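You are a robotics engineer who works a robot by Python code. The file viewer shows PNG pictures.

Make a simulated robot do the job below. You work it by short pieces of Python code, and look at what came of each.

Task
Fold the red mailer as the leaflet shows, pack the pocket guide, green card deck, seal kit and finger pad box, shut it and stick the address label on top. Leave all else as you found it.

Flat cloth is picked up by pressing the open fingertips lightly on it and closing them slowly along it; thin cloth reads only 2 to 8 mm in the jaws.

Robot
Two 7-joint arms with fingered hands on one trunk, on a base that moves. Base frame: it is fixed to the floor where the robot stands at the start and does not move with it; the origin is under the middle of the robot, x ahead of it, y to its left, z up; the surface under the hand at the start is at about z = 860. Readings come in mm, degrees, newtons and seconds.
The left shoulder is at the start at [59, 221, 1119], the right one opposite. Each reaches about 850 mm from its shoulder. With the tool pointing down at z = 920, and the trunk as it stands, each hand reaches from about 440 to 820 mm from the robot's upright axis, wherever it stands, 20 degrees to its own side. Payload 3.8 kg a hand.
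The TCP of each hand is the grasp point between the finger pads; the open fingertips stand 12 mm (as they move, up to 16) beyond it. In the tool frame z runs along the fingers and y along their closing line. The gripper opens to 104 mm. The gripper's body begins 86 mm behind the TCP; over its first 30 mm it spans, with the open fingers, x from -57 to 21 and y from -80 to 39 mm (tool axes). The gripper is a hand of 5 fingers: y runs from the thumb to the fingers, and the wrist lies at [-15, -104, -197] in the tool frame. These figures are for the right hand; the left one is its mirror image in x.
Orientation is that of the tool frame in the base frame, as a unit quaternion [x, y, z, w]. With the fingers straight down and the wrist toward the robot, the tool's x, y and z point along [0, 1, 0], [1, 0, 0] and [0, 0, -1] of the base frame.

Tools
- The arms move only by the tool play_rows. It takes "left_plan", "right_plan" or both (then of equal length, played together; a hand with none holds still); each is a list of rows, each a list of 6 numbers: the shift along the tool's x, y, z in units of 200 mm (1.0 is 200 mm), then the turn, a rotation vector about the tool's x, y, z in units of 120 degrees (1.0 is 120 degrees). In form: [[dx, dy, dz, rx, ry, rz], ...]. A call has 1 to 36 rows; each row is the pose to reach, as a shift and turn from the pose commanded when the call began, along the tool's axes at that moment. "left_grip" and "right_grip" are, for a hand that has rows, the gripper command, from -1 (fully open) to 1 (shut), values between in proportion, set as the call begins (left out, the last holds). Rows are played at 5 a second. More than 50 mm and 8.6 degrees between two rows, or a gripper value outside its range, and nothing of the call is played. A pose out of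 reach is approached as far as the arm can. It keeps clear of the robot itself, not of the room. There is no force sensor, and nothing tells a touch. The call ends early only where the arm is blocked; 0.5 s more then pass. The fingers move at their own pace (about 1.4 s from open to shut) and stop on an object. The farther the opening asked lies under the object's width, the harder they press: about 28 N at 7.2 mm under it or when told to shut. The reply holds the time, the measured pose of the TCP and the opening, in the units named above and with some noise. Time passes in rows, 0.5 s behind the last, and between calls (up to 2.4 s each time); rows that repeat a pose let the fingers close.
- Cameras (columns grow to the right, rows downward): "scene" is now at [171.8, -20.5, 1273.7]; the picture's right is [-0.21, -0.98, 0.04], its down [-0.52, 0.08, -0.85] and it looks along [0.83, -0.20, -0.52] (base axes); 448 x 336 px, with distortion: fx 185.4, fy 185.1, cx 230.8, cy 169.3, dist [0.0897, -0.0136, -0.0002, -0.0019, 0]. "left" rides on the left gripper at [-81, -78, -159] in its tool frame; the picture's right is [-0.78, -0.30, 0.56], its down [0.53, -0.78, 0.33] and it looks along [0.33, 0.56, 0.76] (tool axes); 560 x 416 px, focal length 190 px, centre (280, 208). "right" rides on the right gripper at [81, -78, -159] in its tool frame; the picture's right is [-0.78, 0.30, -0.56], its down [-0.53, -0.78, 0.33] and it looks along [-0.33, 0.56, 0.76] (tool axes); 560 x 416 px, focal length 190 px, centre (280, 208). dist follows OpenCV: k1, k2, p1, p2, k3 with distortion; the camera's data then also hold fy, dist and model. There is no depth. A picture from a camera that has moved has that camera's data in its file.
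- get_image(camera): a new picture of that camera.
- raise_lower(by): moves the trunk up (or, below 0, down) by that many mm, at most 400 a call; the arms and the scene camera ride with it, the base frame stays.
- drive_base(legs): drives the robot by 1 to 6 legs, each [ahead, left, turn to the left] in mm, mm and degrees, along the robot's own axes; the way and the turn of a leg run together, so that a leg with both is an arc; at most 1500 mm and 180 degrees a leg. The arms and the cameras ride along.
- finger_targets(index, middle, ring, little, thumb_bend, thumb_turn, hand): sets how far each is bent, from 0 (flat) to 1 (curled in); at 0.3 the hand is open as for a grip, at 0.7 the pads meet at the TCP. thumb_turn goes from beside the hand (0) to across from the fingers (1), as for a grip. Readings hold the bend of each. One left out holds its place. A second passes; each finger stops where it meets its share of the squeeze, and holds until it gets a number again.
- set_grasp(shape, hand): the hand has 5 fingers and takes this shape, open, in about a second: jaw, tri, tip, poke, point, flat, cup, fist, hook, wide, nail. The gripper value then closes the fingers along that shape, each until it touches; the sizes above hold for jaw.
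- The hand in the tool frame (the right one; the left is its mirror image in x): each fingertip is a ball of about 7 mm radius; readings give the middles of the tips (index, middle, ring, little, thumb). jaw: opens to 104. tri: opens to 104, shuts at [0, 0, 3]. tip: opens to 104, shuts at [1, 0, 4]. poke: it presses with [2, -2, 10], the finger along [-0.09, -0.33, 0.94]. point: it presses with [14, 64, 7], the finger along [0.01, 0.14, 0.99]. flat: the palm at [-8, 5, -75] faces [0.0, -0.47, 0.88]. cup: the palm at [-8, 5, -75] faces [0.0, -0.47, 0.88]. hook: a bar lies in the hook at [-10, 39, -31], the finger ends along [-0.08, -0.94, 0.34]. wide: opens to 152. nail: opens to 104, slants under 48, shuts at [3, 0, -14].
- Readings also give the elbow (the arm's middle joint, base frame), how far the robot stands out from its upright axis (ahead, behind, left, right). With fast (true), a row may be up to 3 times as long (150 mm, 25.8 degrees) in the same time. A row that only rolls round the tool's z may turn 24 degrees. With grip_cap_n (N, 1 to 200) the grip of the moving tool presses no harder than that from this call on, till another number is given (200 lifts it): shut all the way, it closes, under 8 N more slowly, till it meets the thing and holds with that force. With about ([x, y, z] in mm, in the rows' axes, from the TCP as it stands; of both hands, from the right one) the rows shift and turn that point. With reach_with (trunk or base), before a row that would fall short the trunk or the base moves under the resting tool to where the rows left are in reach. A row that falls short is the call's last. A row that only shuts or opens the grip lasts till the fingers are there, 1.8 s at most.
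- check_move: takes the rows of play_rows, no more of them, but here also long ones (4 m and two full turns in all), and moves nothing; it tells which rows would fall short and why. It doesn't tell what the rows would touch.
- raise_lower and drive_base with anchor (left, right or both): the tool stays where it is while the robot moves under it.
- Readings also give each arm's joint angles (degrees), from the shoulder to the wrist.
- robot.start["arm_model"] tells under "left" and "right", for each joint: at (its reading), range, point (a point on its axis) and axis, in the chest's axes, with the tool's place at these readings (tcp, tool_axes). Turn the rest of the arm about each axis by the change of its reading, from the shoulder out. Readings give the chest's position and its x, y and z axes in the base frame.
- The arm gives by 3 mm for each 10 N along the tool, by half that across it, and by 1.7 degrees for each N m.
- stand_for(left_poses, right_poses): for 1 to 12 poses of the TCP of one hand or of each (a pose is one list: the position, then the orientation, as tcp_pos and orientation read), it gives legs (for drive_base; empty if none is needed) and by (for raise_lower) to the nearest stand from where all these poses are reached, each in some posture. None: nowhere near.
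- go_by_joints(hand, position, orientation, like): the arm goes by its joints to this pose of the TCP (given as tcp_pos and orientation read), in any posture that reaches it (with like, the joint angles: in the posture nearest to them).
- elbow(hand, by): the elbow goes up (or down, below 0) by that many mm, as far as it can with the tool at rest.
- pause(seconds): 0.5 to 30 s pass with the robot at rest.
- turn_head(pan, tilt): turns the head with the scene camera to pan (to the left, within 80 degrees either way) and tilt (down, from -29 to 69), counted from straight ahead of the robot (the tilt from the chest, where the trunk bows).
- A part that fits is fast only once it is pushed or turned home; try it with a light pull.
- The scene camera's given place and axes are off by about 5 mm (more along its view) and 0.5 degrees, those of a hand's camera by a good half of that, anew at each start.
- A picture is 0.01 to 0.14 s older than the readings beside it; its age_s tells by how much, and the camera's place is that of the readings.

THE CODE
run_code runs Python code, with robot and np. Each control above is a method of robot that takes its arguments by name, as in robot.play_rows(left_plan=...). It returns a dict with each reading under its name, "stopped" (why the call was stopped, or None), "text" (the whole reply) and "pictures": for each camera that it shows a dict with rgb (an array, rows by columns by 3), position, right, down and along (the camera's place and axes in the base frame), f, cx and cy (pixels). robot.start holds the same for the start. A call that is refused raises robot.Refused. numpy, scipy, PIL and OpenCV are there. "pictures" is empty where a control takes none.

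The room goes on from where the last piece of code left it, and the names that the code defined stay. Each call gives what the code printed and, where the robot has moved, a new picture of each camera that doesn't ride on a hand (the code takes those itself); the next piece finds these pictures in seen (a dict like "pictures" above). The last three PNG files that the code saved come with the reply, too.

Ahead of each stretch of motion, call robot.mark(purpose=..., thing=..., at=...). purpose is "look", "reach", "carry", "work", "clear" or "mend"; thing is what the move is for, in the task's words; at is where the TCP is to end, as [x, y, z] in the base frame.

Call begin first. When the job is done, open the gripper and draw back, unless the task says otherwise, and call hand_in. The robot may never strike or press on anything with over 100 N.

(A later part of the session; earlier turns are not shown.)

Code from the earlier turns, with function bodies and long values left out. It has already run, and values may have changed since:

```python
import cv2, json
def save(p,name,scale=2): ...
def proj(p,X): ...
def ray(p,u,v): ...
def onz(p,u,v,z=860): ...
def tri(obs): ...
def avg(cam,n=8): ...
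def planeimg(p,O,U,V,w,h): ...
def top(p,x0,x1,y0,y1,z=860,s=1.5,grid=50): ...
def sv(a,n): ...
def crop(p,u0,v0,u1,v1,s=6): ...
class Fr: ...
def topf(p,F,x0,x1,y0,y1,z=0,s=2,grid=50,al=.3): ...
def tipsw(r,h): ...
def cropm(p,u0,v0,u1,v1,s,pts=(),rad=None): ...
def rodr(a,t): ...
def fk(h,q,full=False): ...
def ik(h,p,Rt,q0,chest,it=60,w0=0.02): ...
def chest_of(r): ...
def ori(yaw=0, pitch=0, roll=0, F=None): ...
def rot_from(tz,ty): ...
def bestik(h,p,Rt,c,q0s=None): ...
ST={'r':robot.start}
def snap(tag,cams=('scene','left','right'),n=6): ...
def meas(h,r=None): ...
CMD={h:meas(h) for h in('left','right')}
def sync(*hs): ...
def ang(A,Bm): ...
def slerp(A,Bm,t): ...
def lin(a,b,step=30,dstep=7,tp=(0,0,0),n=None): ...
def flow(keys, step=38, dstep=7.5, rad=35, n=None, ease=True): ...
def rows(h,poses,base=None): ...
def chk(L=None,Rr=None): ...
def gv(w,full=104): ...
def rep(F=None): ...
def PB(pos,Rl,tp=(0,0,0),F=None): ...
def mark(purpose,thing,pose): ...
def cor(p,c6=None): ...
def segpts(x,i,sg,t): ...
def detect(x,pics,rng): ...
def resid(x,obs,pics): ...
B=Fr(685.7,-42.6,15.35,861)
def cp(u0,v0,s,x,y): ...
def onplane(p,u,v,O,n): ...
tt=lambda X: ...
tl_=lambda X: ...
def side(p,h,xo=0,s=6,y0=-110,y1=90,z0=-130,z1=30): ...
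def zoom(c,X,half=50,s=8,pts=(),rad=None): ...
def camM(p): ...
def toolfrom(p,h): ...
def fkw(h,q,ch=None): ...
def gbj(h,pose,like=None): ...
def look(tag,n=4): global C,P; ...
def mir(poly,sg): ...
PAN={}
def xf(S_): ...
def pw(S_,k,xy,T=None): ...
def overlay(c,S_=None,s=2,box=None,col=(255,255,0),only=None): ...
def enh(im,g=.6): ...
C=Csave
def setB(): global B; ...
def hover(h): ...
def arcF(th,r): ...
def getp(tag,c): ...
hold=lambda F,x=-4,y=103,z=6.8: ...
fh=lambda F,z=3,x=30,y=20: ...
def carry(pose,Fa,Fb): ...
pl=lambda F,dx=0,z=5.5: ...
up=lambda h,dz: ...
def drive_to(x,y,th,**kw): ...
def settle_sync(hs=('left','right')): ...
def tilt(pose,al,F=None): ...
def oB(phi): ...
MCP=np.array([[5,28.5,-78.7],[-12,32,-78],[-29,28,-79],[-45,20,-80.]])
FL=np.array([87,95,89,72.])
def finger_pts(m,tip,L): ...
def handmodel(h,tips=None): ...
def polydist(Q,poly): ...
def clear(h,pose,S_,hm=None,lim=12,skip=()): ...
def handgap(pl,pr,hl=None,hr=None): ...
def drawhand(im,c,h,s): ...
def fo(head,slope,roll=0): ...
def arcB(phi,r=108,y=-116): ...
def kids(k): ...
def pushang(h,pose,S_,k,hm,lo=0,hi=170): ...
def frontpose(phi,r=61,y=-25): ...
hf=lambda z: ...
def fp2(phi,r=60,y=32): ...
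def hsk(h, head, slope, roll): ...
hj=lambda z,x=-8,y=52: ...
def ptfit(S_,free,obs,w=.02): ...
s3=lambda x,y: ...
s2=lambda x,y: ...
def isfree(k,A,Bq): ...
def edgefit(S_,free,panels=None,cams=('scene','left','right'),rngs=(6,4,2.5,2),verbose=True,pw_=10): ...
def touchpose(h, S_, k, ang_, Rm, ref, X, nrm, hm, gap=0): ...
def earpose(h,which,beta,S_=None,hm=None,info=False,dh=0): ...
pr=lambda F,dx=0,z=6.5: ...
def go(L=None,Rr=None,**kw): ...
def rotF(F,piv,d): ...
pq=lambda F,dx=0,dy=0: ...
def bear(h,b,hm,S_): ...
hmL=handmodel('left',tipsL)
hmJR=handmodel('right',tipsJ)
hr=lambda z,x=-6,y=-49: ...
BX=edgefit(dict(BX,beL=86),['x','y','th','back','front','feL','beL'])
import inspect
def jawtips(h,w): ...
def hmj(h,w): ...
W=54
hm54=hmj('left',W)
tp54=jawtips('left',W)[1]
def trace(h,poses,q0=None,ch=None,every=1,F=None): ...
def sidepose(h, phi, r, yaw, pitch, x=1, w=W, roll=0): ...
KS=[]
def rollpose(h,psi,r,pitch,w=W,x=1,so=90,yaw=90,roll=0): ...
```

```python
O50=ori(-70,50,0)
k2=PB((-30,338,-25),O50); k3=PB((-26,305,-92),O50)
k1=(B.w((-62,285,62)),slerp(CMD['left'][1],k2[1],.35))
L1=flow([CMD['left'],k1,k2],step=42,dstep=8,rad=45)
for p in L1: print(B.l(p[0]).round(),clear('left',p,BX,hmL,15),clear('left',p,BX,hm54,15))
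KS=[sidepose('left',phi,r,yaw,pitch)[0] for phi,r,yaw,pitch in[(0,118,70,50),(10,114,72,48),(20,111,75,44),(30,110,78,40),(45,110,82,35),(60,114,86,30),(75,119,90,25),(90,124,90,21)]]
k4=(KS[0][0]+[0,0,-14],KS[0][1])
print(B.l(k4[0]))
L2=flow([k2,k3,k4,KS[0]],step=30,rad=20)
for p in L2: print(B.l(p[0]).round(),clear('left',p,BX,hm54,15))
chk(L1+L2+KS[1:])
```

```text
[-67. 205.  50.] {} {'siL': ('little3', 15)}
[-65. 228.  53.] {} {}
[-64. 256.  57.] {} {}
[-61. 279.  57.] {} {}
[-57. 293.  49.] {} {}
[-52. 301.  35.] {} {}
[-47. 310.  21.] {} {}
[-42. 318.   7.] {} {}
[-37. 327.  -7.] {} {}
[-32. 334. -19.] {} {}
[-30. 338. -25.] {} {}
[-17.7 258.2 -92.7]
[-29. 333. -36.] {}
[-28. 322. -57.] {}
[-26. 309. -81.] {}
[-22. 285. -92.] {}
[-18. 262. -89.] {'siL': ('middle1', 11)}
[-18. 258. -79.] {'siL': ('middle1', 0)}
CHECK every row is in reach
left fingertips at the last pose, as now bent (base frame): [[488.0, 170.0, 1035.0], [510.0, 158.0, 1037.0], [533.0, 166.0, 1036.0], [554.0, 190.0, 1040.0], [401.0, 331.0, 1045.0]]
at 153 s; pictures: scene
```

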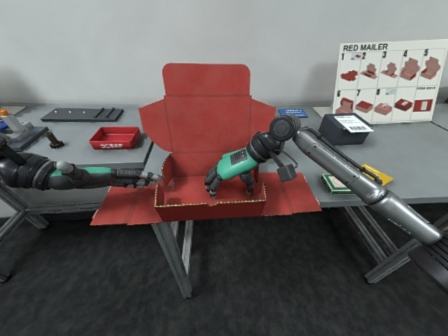

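```python
mark('reach','left side wall of the mailer',k2)
r=go(L1,lg=gv(54))
print(r['left_shape'],r['left_fingertips'])
look('l_out'); save(C['left'],'l.png',2)
```

```text
left tcp [-29.3 337.3 -22.4] err [ 0.7 -0.7  2.6] ang 0.4 w 52.6 q [  20   65  -22   72  160  -77 -107] el [-393.  479.  132.]
    tips [[-27.6, 311.5, 1.3], [-9.9, 318.1, 0.9], [3.7, 325.0, 4.9], [15.5, 338.2, 14.1], [-36.2, 356.1, -51.0]] bend [0.5, 0.5, 0.49, 0.49, 0.5, 1.0]
right tcp [-10.3 -47.3  14. ] err [-2.9  1.3  6.5] ang 0.1 w 81.4 q [ 60  32 -47  98  80 -79 -43] el [-245. -361.  110.]
    tips [[-15.7, -0.3, 9.9], [1.2, 0.7, 10.9], [17.9, 2.2, 17.1], [31.3, 2.1, 33.3], [-9.4, -95.7, 10.4]] bend [0.39, 0.38, 0.38, 0.38, 0.4, 0.99]
t 155.6 stopped None chest [17.0, 105.3, 1123.9]
jaw [[-7.0, 34.1, 3.7], [11.9, 33.6, 3.9], [27.0, 35.5, 0.0], [42.7, 37.0, -12.3], [-0.2, -34.8, 3.1]]
at 156 s; pictures: scene, l.png
```

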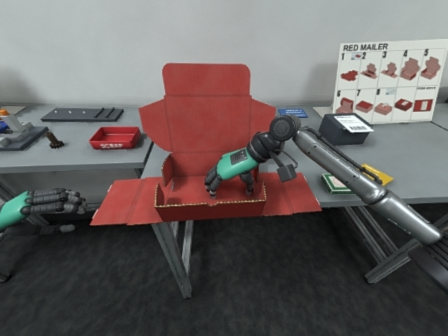

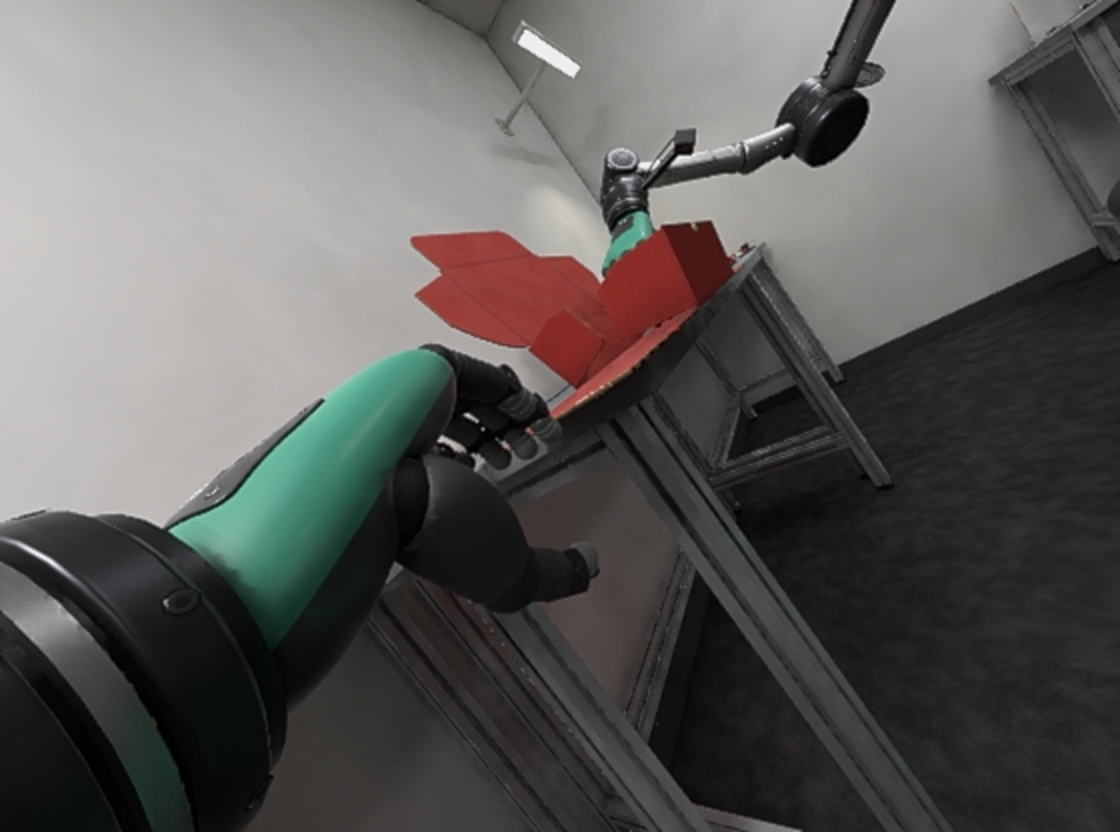

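```python
S1=edgefit(BX,['x','y','th','front','back','feL','beL','soL'],cams=('scene','left'))
im=overlay('left',S1,4,(190,90,400,260))
for x in np.linspace(475,800,40):
    u,v=(proj(C['left'],np.array([x,290,860.]))-[190,90]+.5)*4; cv2.circle(im,(int(u),int(v)),2,(0,255,255),-1)
sv(im,'l.png'); sv(overlay('scene',S1,4,(60,50,340,260)),'s.png')
chk(L2+KS[1:]); trace('left',L2+KS[1:],every=2);
```

```text
fit {'x': 506.9, 'y': 77.8, 'th': -3.4, 'front': 82.7, 'back': 72.3, 'feL': 80.8, 'beL': 84.4, 'soL': 1.0} n 388 med 0.17 {'front': 77, 'back': 10, 'feL': 16, 'beL': 21, 'soL': 15}
CHECK every row is in reach
left fingertips at the last pose, as now bent (base frame): [[497.0, 218.0, 987.0], [514.0, 218.0, 987.0], [530.0, 216.0, 991.0], [546.0, 218.0, 1003.0], [506.0, 282.0, 963.0]]
0 [-29. 333. -36.] [ 15  47   4  71 134 -85 -95] e 0.1 el [-397.  436.   63.]
2 [-26. 309. -81.] [ 18  34  11  67 118 -91 -96] e 0.0 el [-383.  389.   24.]
4 [-18. 262. -89.] [ 17  28  11  72 113 -87 -94] e 0.0 el [-386.  364.    8.]
6 [-17. 263. -51.] [ 17  31  11  78 113 -87 -87] e 0.0 el [-384.  375.   15.]
8 [-16. 263.  -0.] [ 23  40   5  83 114 -88 -79] e 0.0 el [-365.  408.   46.]
10 [-12. 236.  71.] [ 38  48  -9  88 115 -89 -68] e 0.0 el [-326.  434.   95.]
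12 [-10. 172. 117.] [ 55  49 -25  94 113 -87 -56] e 0.0 el [-283.  431.  133.]
at 156 s; pictures: scene, l.png, s.png
```

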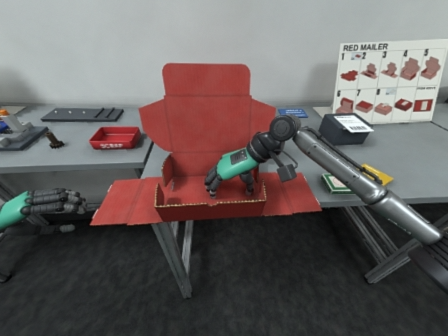

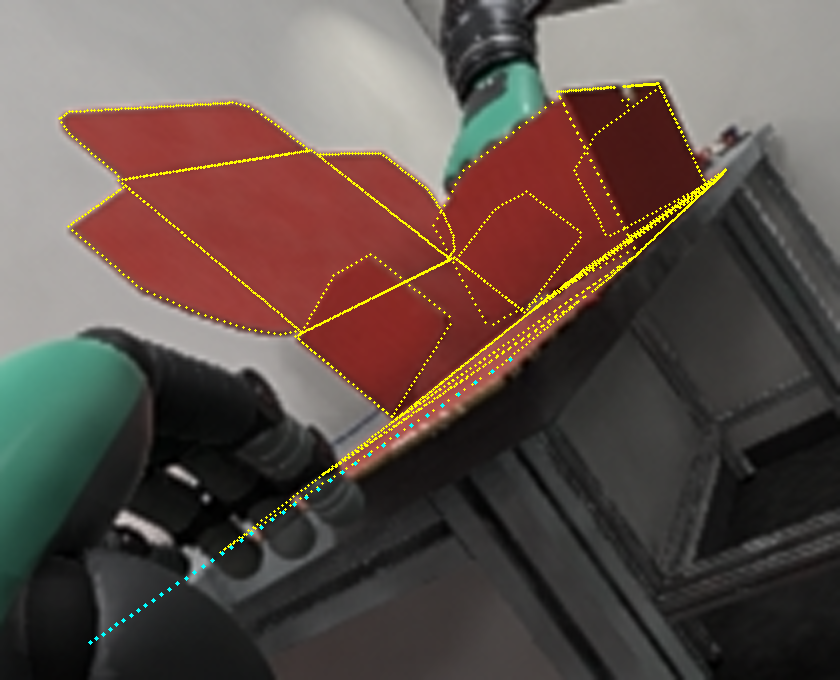

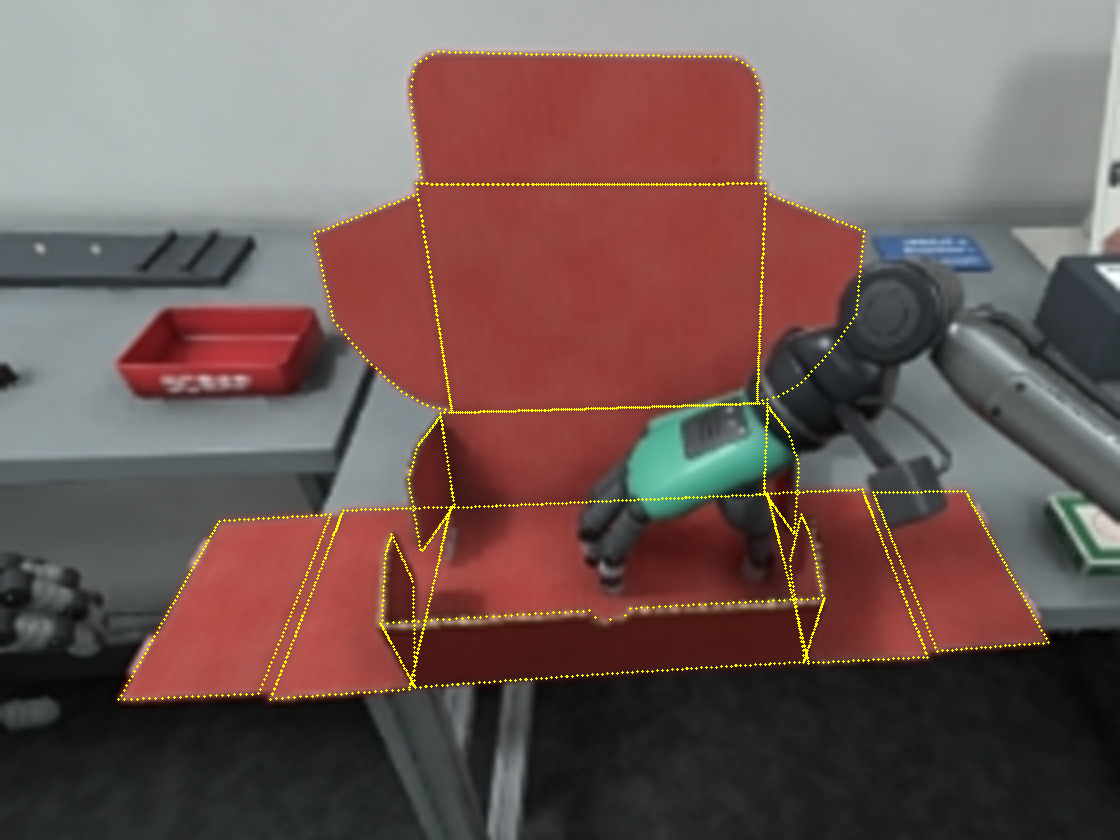

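```python
k3=PB((-26,305,-103),O50); k4=(KS[0][0]+[0,0,-24],KS[0][1])
RS=[rollpose('left',psi,r,pitch)[0] for psi,r,pitch in[(20,44,21),(40,46,21),(60,47,21)]]
A1=flow([CMD['left'],k3,k4,KS[0]],step=32,rad=18,ease=False)
A2=flow(KS+RS[:2],step=22,rad=12,ease=False)
print(len(A1),len(A2))
for p in A1: print(B.l(p[0]).round(),clear('left',p,dict(BX,siL=-6),hm54,15))
mark('work','left side wall of the mailer',A2[-1])
r=go(A1+A2)
look('l_up'); save(C['left'],'l.png',2); save(C['right'],'r.png',2); sv(crop(C['scene'],60,50,340,260,4),'s.png')
```

```text
5 13
[-29. 327. -52.] {}
[-27. 315. -79.] {}
[ -25.  298. -101.] {}
[ -20.  270. -102.] {}
[-18. 258. -79.] {'siL': ('middle1', -7)}
left tcp [-10.2 129.4 119.2] err [0.1 0.6 2. ] ang 0.4 w 52.6 q [ 59  49 -33  96 113 -80 -54] el [-271.  428.  142.]
    tips [[-17.0, 97.9, 126.9], [1.6, 96.6, 127.7], [16.6, 96.2, 132.1], [32.3, 99.2, 144.2], [-10.3, 160.8, 103.9]] bend [0.51, 0.5, 0.49, 0.49, 0.5, 1.0]
right tcp [-10.3 -47.1  14. ] err [-2.9  1.5  6.5] ang 0.2 w 81.8 q [ 60  32 -47  98  80 -79 -43] el [-246. -363.  109.]
    tips [[-15.7, -0.1, 10.0], [1.2, 0.9, 11.0], [17.9, 2.4, 17.2], [31.3, 2.3, 33.4], [-9.2, -95.9, 10.7]] bend [0.39, 0.38, 0.38, 0.38, 0.39, 0.99]
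t 159.7 stopped None chest [17.0, 105.5, 1123.8]
at 160 s; pictures: scene, l.png, r.png, s.png
```

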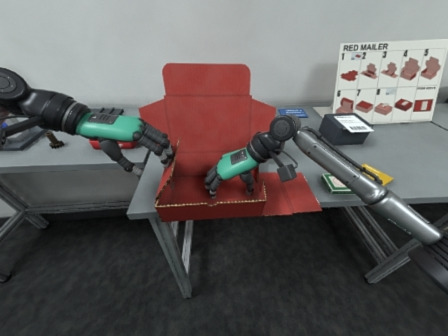

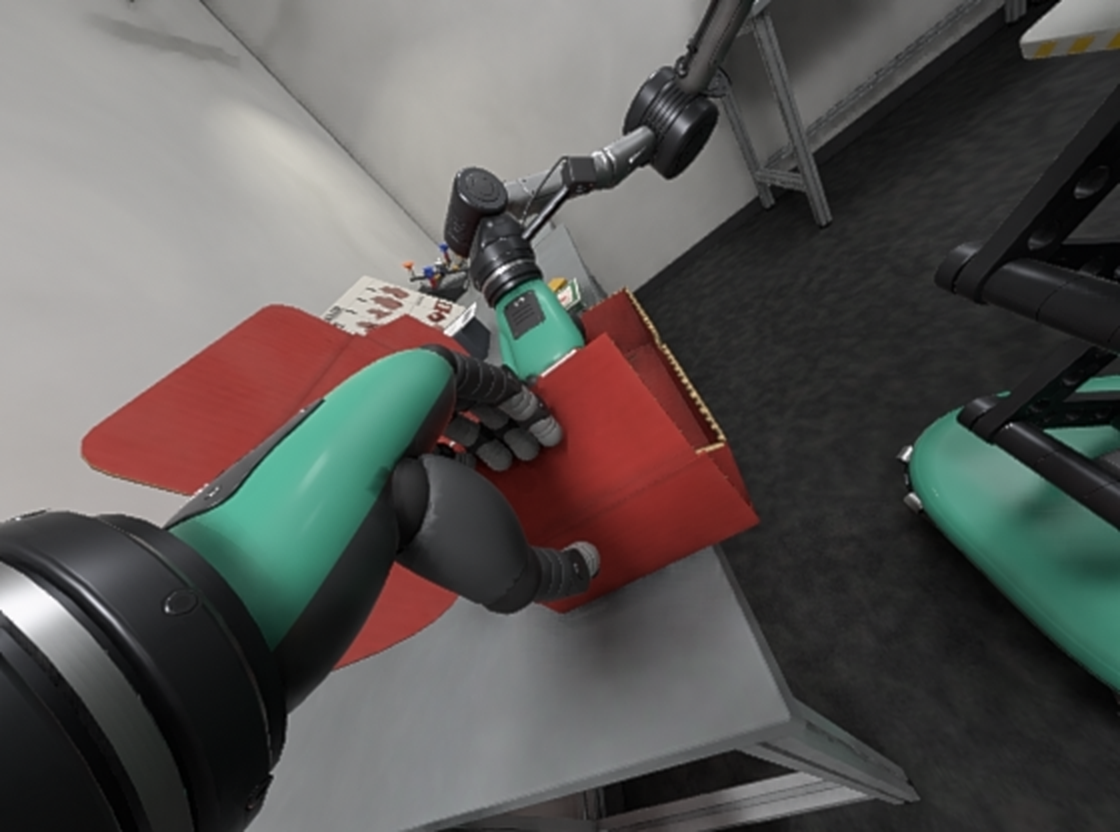

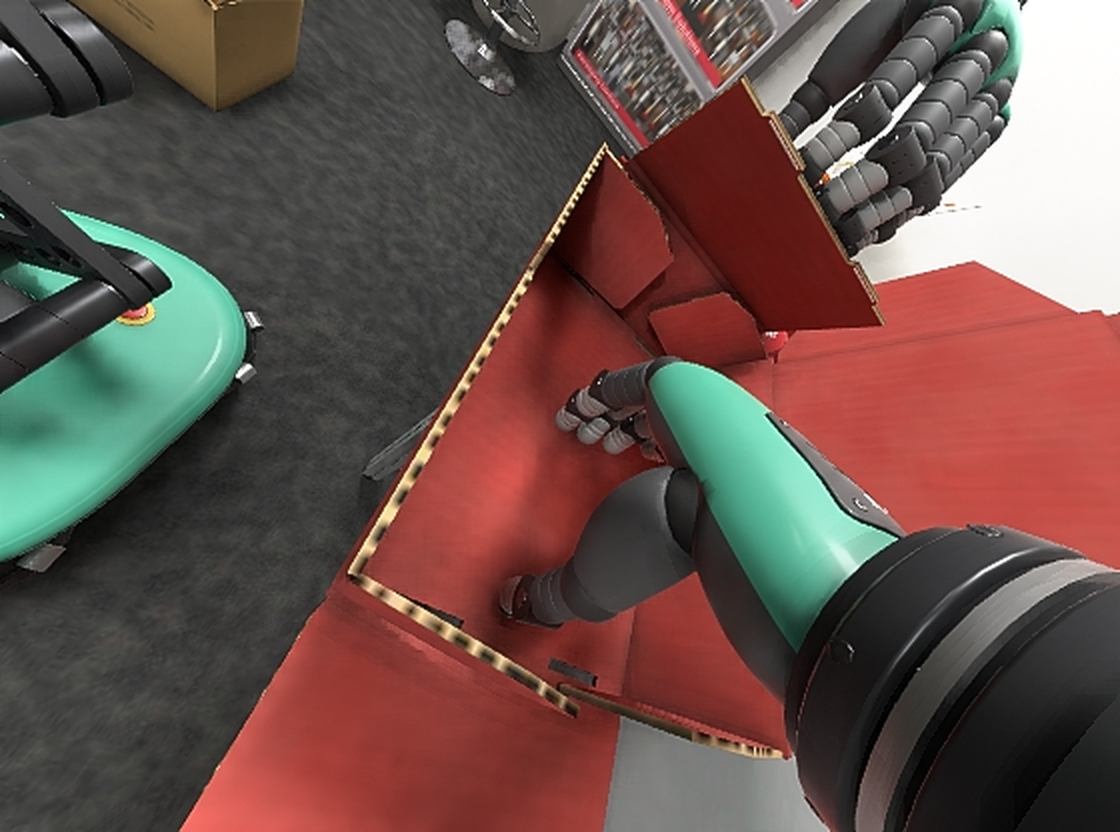

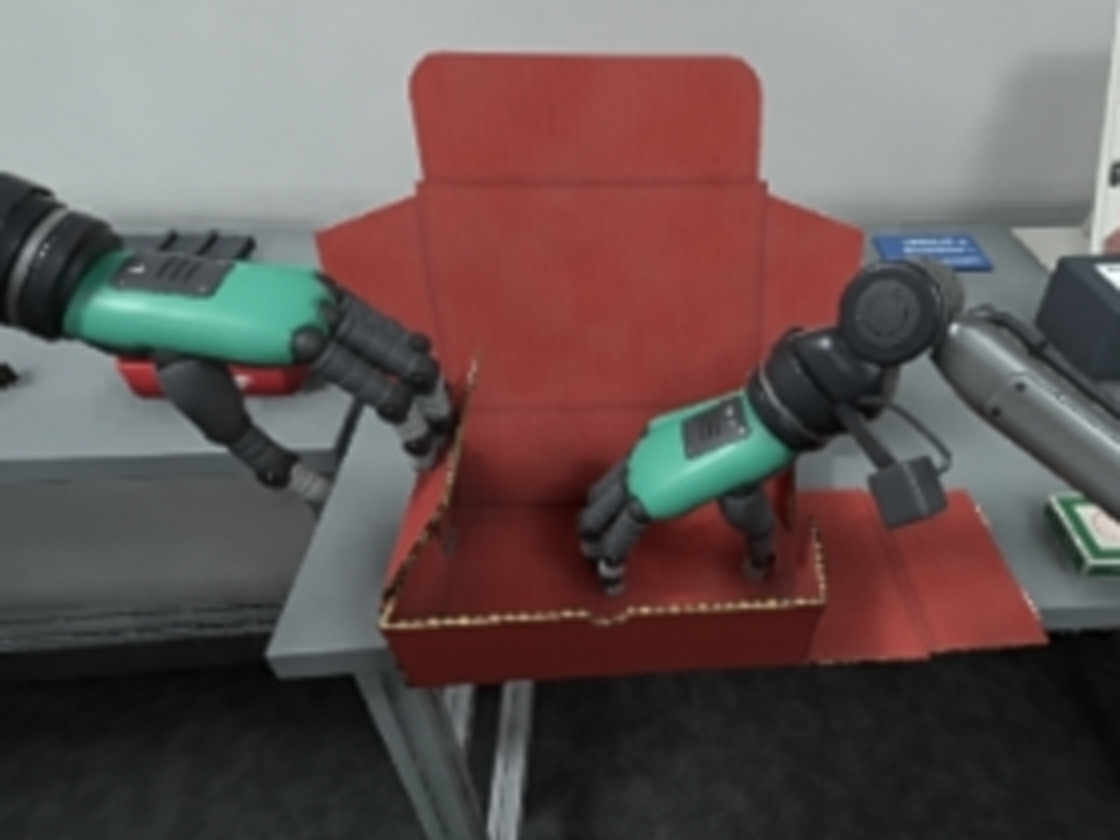

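```python
S1=dict(S1,soL=92,stL=20,siL=20,feL=92,beL=92)
S2=edgefit(S1,['x','y','th','front','back','soL','stL','siL'],panels=['base','front','back','lid','tuck','soL','stL','siL','soR','siR','duL','duR'])
sv(overlay('right',S2,5,(250,20,470,220)),'r.png'); sv(overlay('left',S2,5,(220,120,420,330)),'l.png'); sv(crop(C['right'],250,20,470,220,5),'r2.png')
```

```text
fit {'x': 506.9, 'y': 76.5, 'th': -3.3, 'front': 82.1, 'back': 72.4, 'soL': 89.8, 'stL': 35.4, 'siL': -1.9} n 334 med 0.29 {'front': 45, 'back': 5, 'soL': 39, 'stL': 12, 'siL': 34}
at 160 s; pictures: r.png, l.png, r2.png
```

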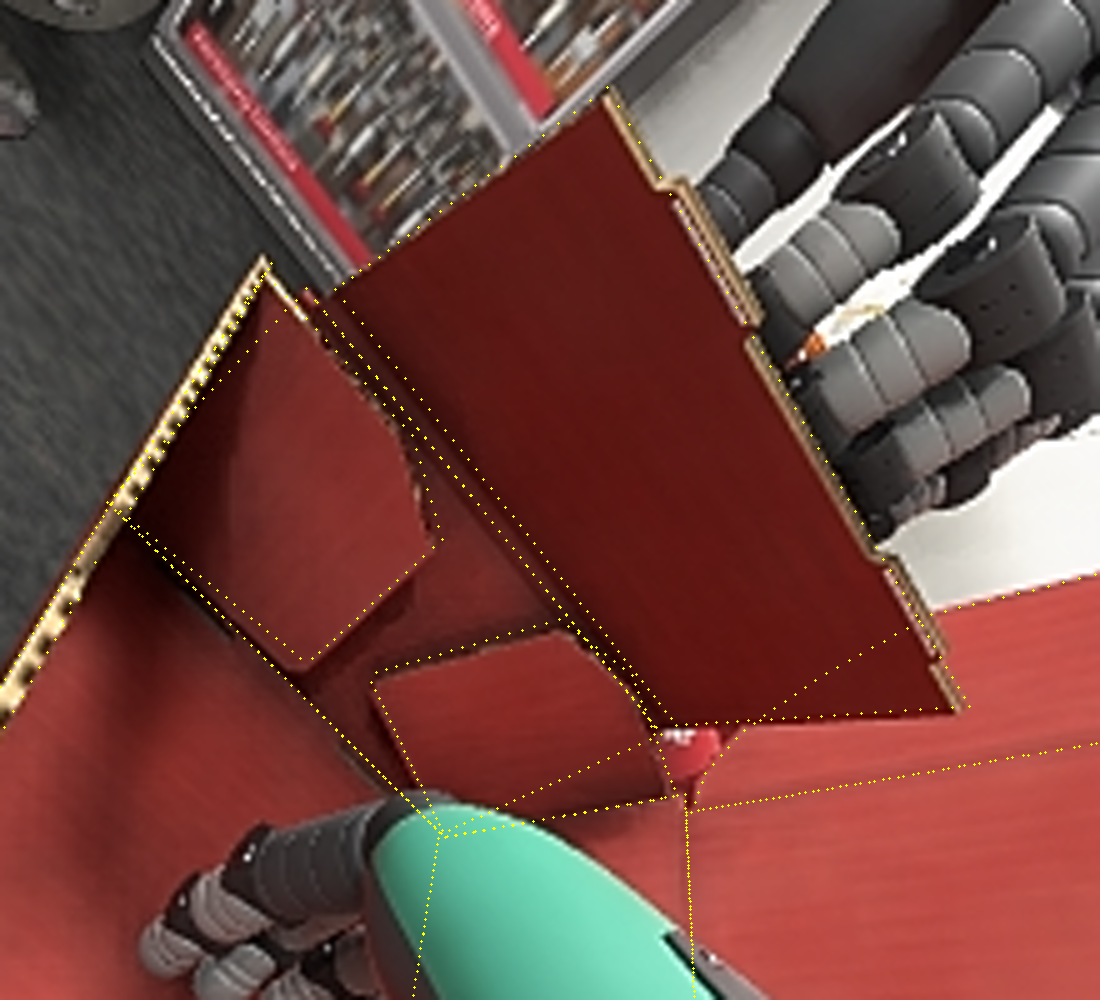

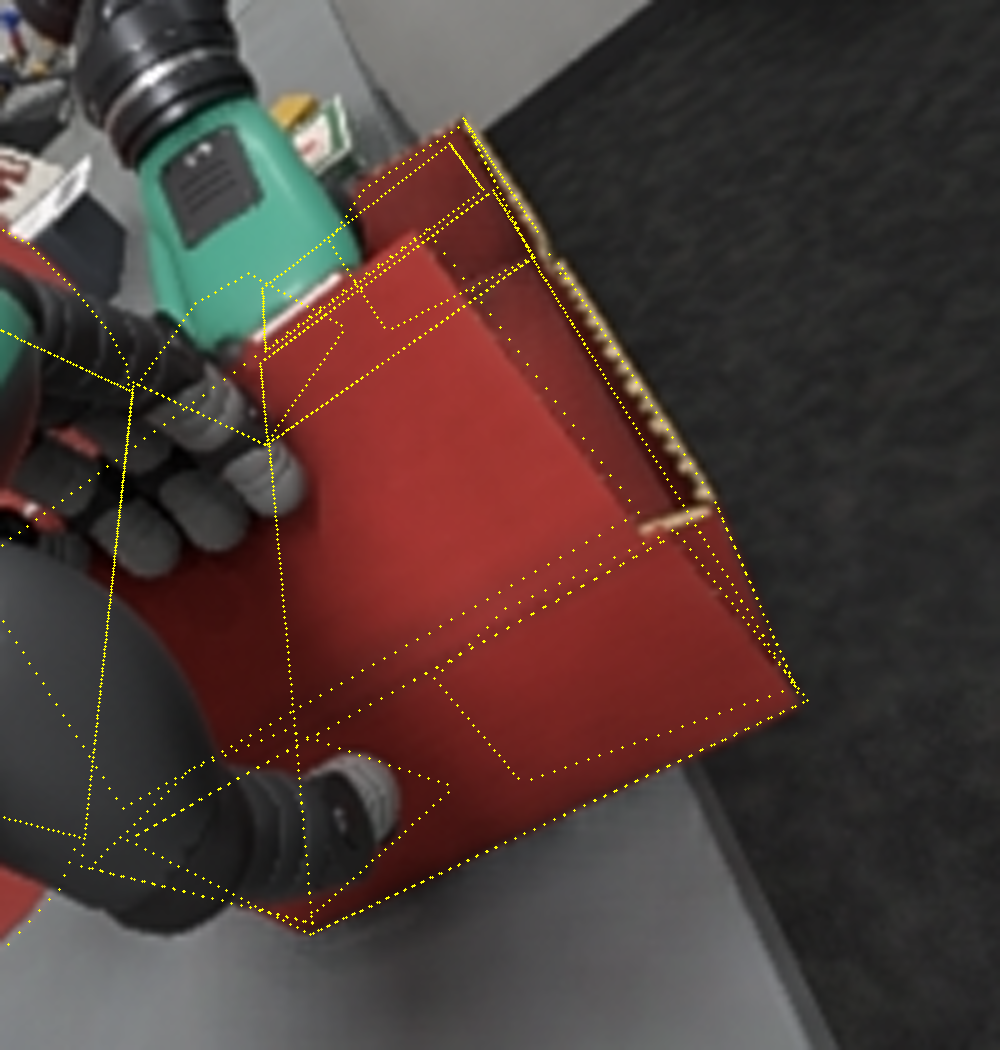

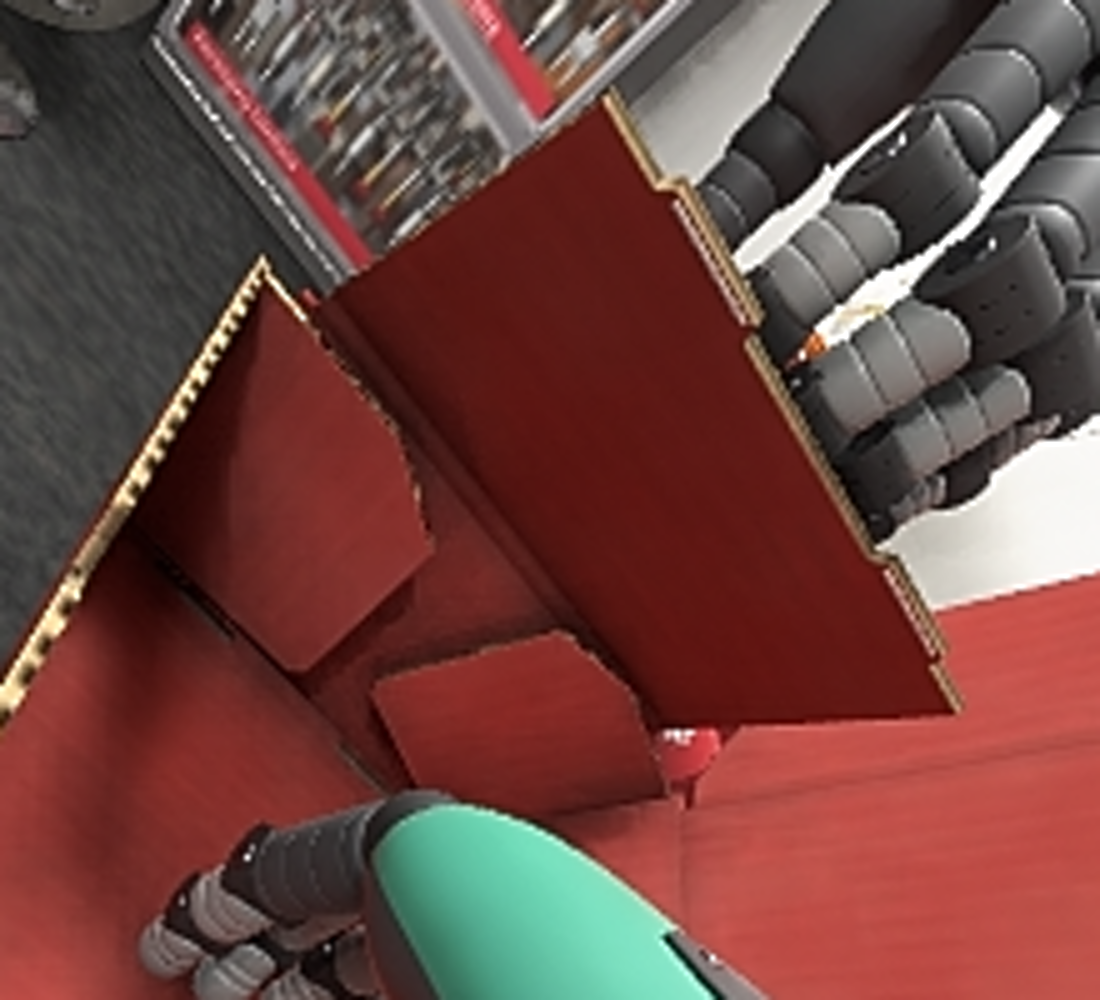

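```python
BX.update(x=S2['x'],y=77.2,th=-3.3,feL=92,beL=92); setB()
RS=[rollpose('left',psi,r,pitch)[0] for psi,r,pitch in[(60,47,21),(80,47,21),(95,48,20),(110,50,18),(125,54,15)]]
A=flow([CMD['left']]+RS,step=15,rad=8,ease=False)
mark('work','left inner panel of the mailer',A[-1])
r=go(A)
look('l_roll'); sv(crop(C['right'],250,20,470,220,5),'r.png'); sv(crop(C['left'],200,120,420,330,5),'l.png'); sv(crop(C['scene'],60,50,340,260,4),'s.png')
```

```text
left tcp [-9.5 99.2 77.3] err [0. 0. 0.] ang 0.0 w 55.0 q [ 58  46 -38  97 107 -76 -54] el [-269.  415.  132.]
    tips [[-16.4, 64.4, 85.7], [2.1, 69.0, 88.2], [17.3, 65.6, 89.2], [32.7, 68.1, 101.8], [-9.4, 131.3, 63.4]] bend [0.48, 0.53, 0.49, 0.49, 0.5, 1.0]
right tcp [-12.9 -46.9  13.7] err [-5.2  1.2  6.2] ang 0.7 w 81.8 q [ 60  33 -47  98  80 -79 -43] el [-245. -364.  109.]
    tips [[-16.5, 0.4, 10.1], [-1.3, 1.0, 10.7], [15.3, 2.5, 17.1], [28.6, 2.4, 33.5], [-11.2, -96.2, 10.1]] bend [0.39, 0.38, 0.38, 0.38, 0.39, 0.99]
t 161.5 stopped None chest [12.3, 106.6, 1126.4]
Traceback (most recent call last):
  File "code81", line 5, in <module>
    r=go(A)
  File "code59", line 10, in go
    return _go(out['left'] or None,out['right'] or None,**kw)
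  File "code19", line 22, in go
    rep(); raise RuntimeError('ended early: '+str(r['stopped']))
           ^^^^^^^^^^^^^^^^^^^^^^^^^^^^^^^^^^^^^^^^^^^^^^^^^^^^^
RuntimeError: ended early: None
at 161 s; pictures: scene
```

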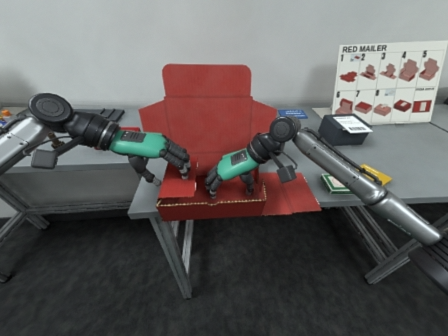

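```python
print(ST['r']['text']); print(len(A),[B.l(p[0]).round().tolist() for p in A])
look('l_roll'); sv(crop(C['right'],250,20,470,220,5),'r.png'); sv(crop(C['left'],200,120,420,330,5),'l.png'); sv(crop(C['scene'],100,100,290,240,6),'s.png')
```

```text
t: 161.5
left_tcp_pos: [503.2, 176.8, 937.3]
left_orientation: [0.987, -0.029, 0.009, 0.16]
left_grip_width: 55.0
left_shape: jaw
left_bend: [0.48, 0.53, 0.49, 0.49, 0.5, 1.0]
left_fingertips: [[-6.8, 35.7, 2.8], [11.8, 32.0, -0.5], [27.0, 35.5, 0.0], [42.7, 37.0, -12.3], [-0.2, -34.8, 3.1]]
left_joint angles: [58.0, 45.5, -38.2, 96.8, 106.8, -75.7, -54.3]
left_elbow: [261.8, 506.6, 991.7]
right_tcp_pos: [491.4, 31.1, 873.7]
right_orientation: [0.033, 0.998, 0.004, 0.049]
right_grip_width: 81.8
right_shape: jaw
right_bend: [0.39, 0.38, 0.38, 0.38, 0.39, 0.99]
right_fingertips: [[4.4, 47.2, 3.7], [-10.8, 48.0, 4.6], [-27.9, 49.7, -0.1], [-42.7, 49.9, -15.1], [-1.8, -49.3, 3.2]]
right_joint angles: [60.0, 32.6, -46.9, 98.3, 80.1, -79.0, -43.2]
right_elbow: [241.2, -271.6, 968.8]
left joints allow a turn about the tool's z of: [130.0, -200.0]
trunk travel left (down, up): [-199.0, 257.0]
robot x, y, heading: [-4.6, 109.5, -4.0]
stands out: [561.0, 374.0, 497.0, 438.0]
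chest position: [12.3, 106.6, 1126.4]
chest axes: [[0.9834, -0.0694, -0.1676], [0.0702, 0.9975, -0.0009], [0.1673, -0.0109, 0.9859]]
head pan, tilt: [-4.1, 32.1]
6 [[-11.0, 119.0, 110.0], [-10.0, 110.0, 101.0], [-10.0, 104.0, 90.0], [-10.0, 100.0, 78.0], [-10.0, 98.0, 65.0], [-10.0, 98.0, 53.0]]
at 161 s; pictures: r.png, l.png, s.png
```

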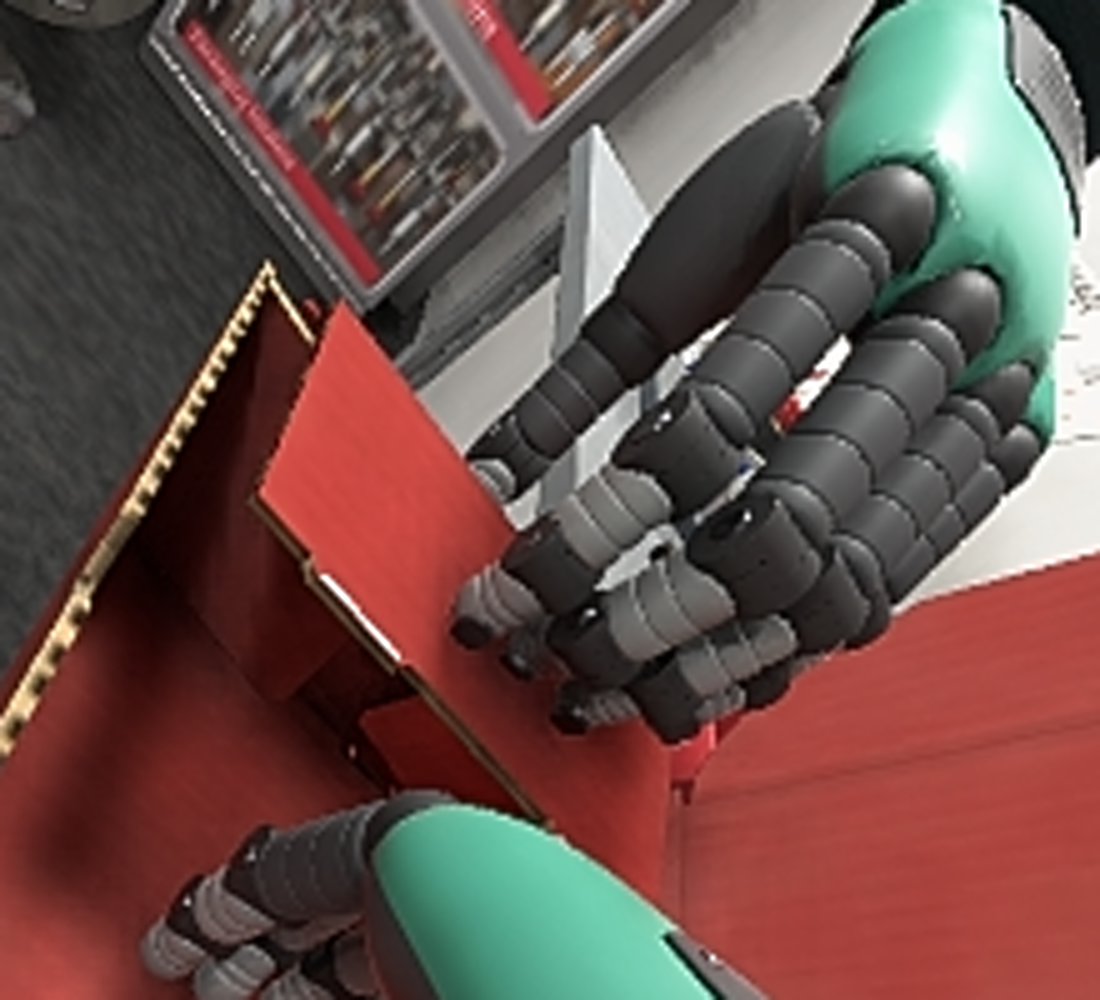

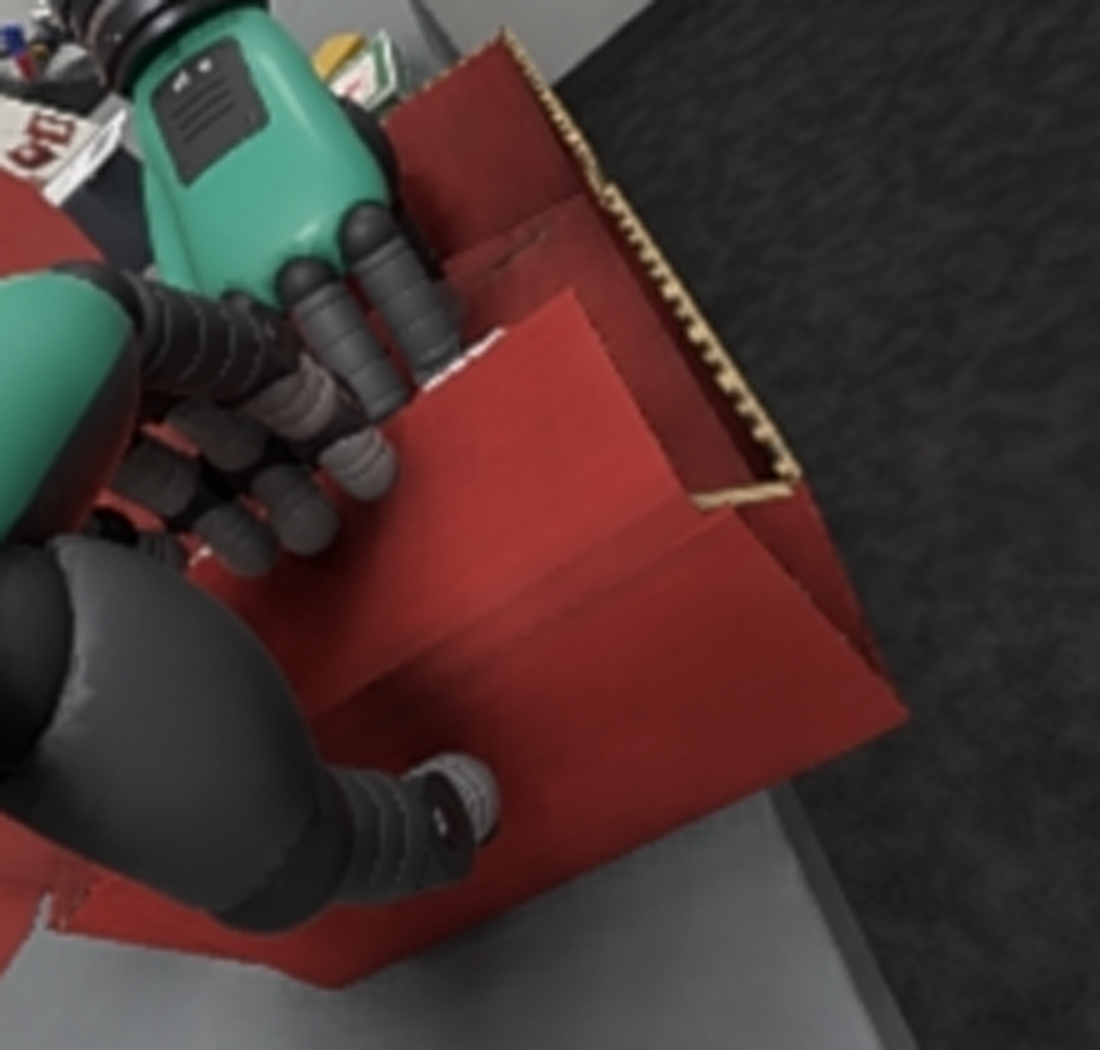

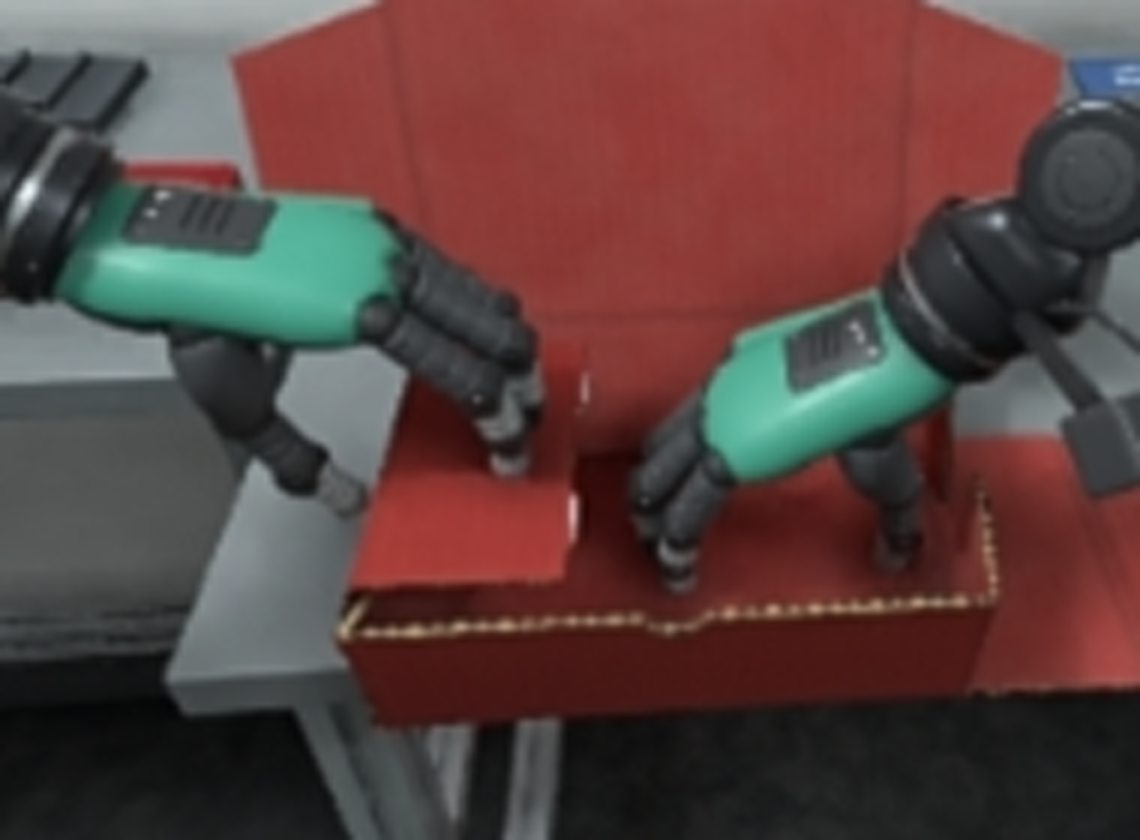

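```python
CMD['left']=A[-1]
S1=dict(BX,soL=90,stL=70,siL=22,feL=92,beL=105)
S2=edgefit(S1,['x','y','th','front','back','soL','stL','siL'],panels=['base','front','back','lid','tuck','soL','stL','siL','soR','siR','duL','duR'])
ims=[overlay('right',dict(S2,beL=a,feL=b),6,(280,90,420,200),only=['beL','feL','siL','base']) for a,b in((95,92),(110,100),(125,110))]
raw=crop(C['right'],280,90,420,200,6); raw=np.clip((raw/255.)**.5*255*1.1,0,255).astype(np.uint8)
sv(np.vstack([np.hstack([raw,ims[0]]),np.hstack(ims[1:])]),'r.png')
sv(overlay('left',S2,4,(170,100,420,350)),'l.png')
```

```text
fit {'x': 507.7, 'y': 77.9, 'th': -3.5, 'front': 81.6, 'back': 75.1, 'soL': 93.1, 'stL': 26.6, 'siL': 65.7} n 362 med 0.27 {'front': 63, 'back': 10, 'soL': 42, 'stL': 22, 'siL': 38}
at 161 s; pictures: r.png, l.png
```

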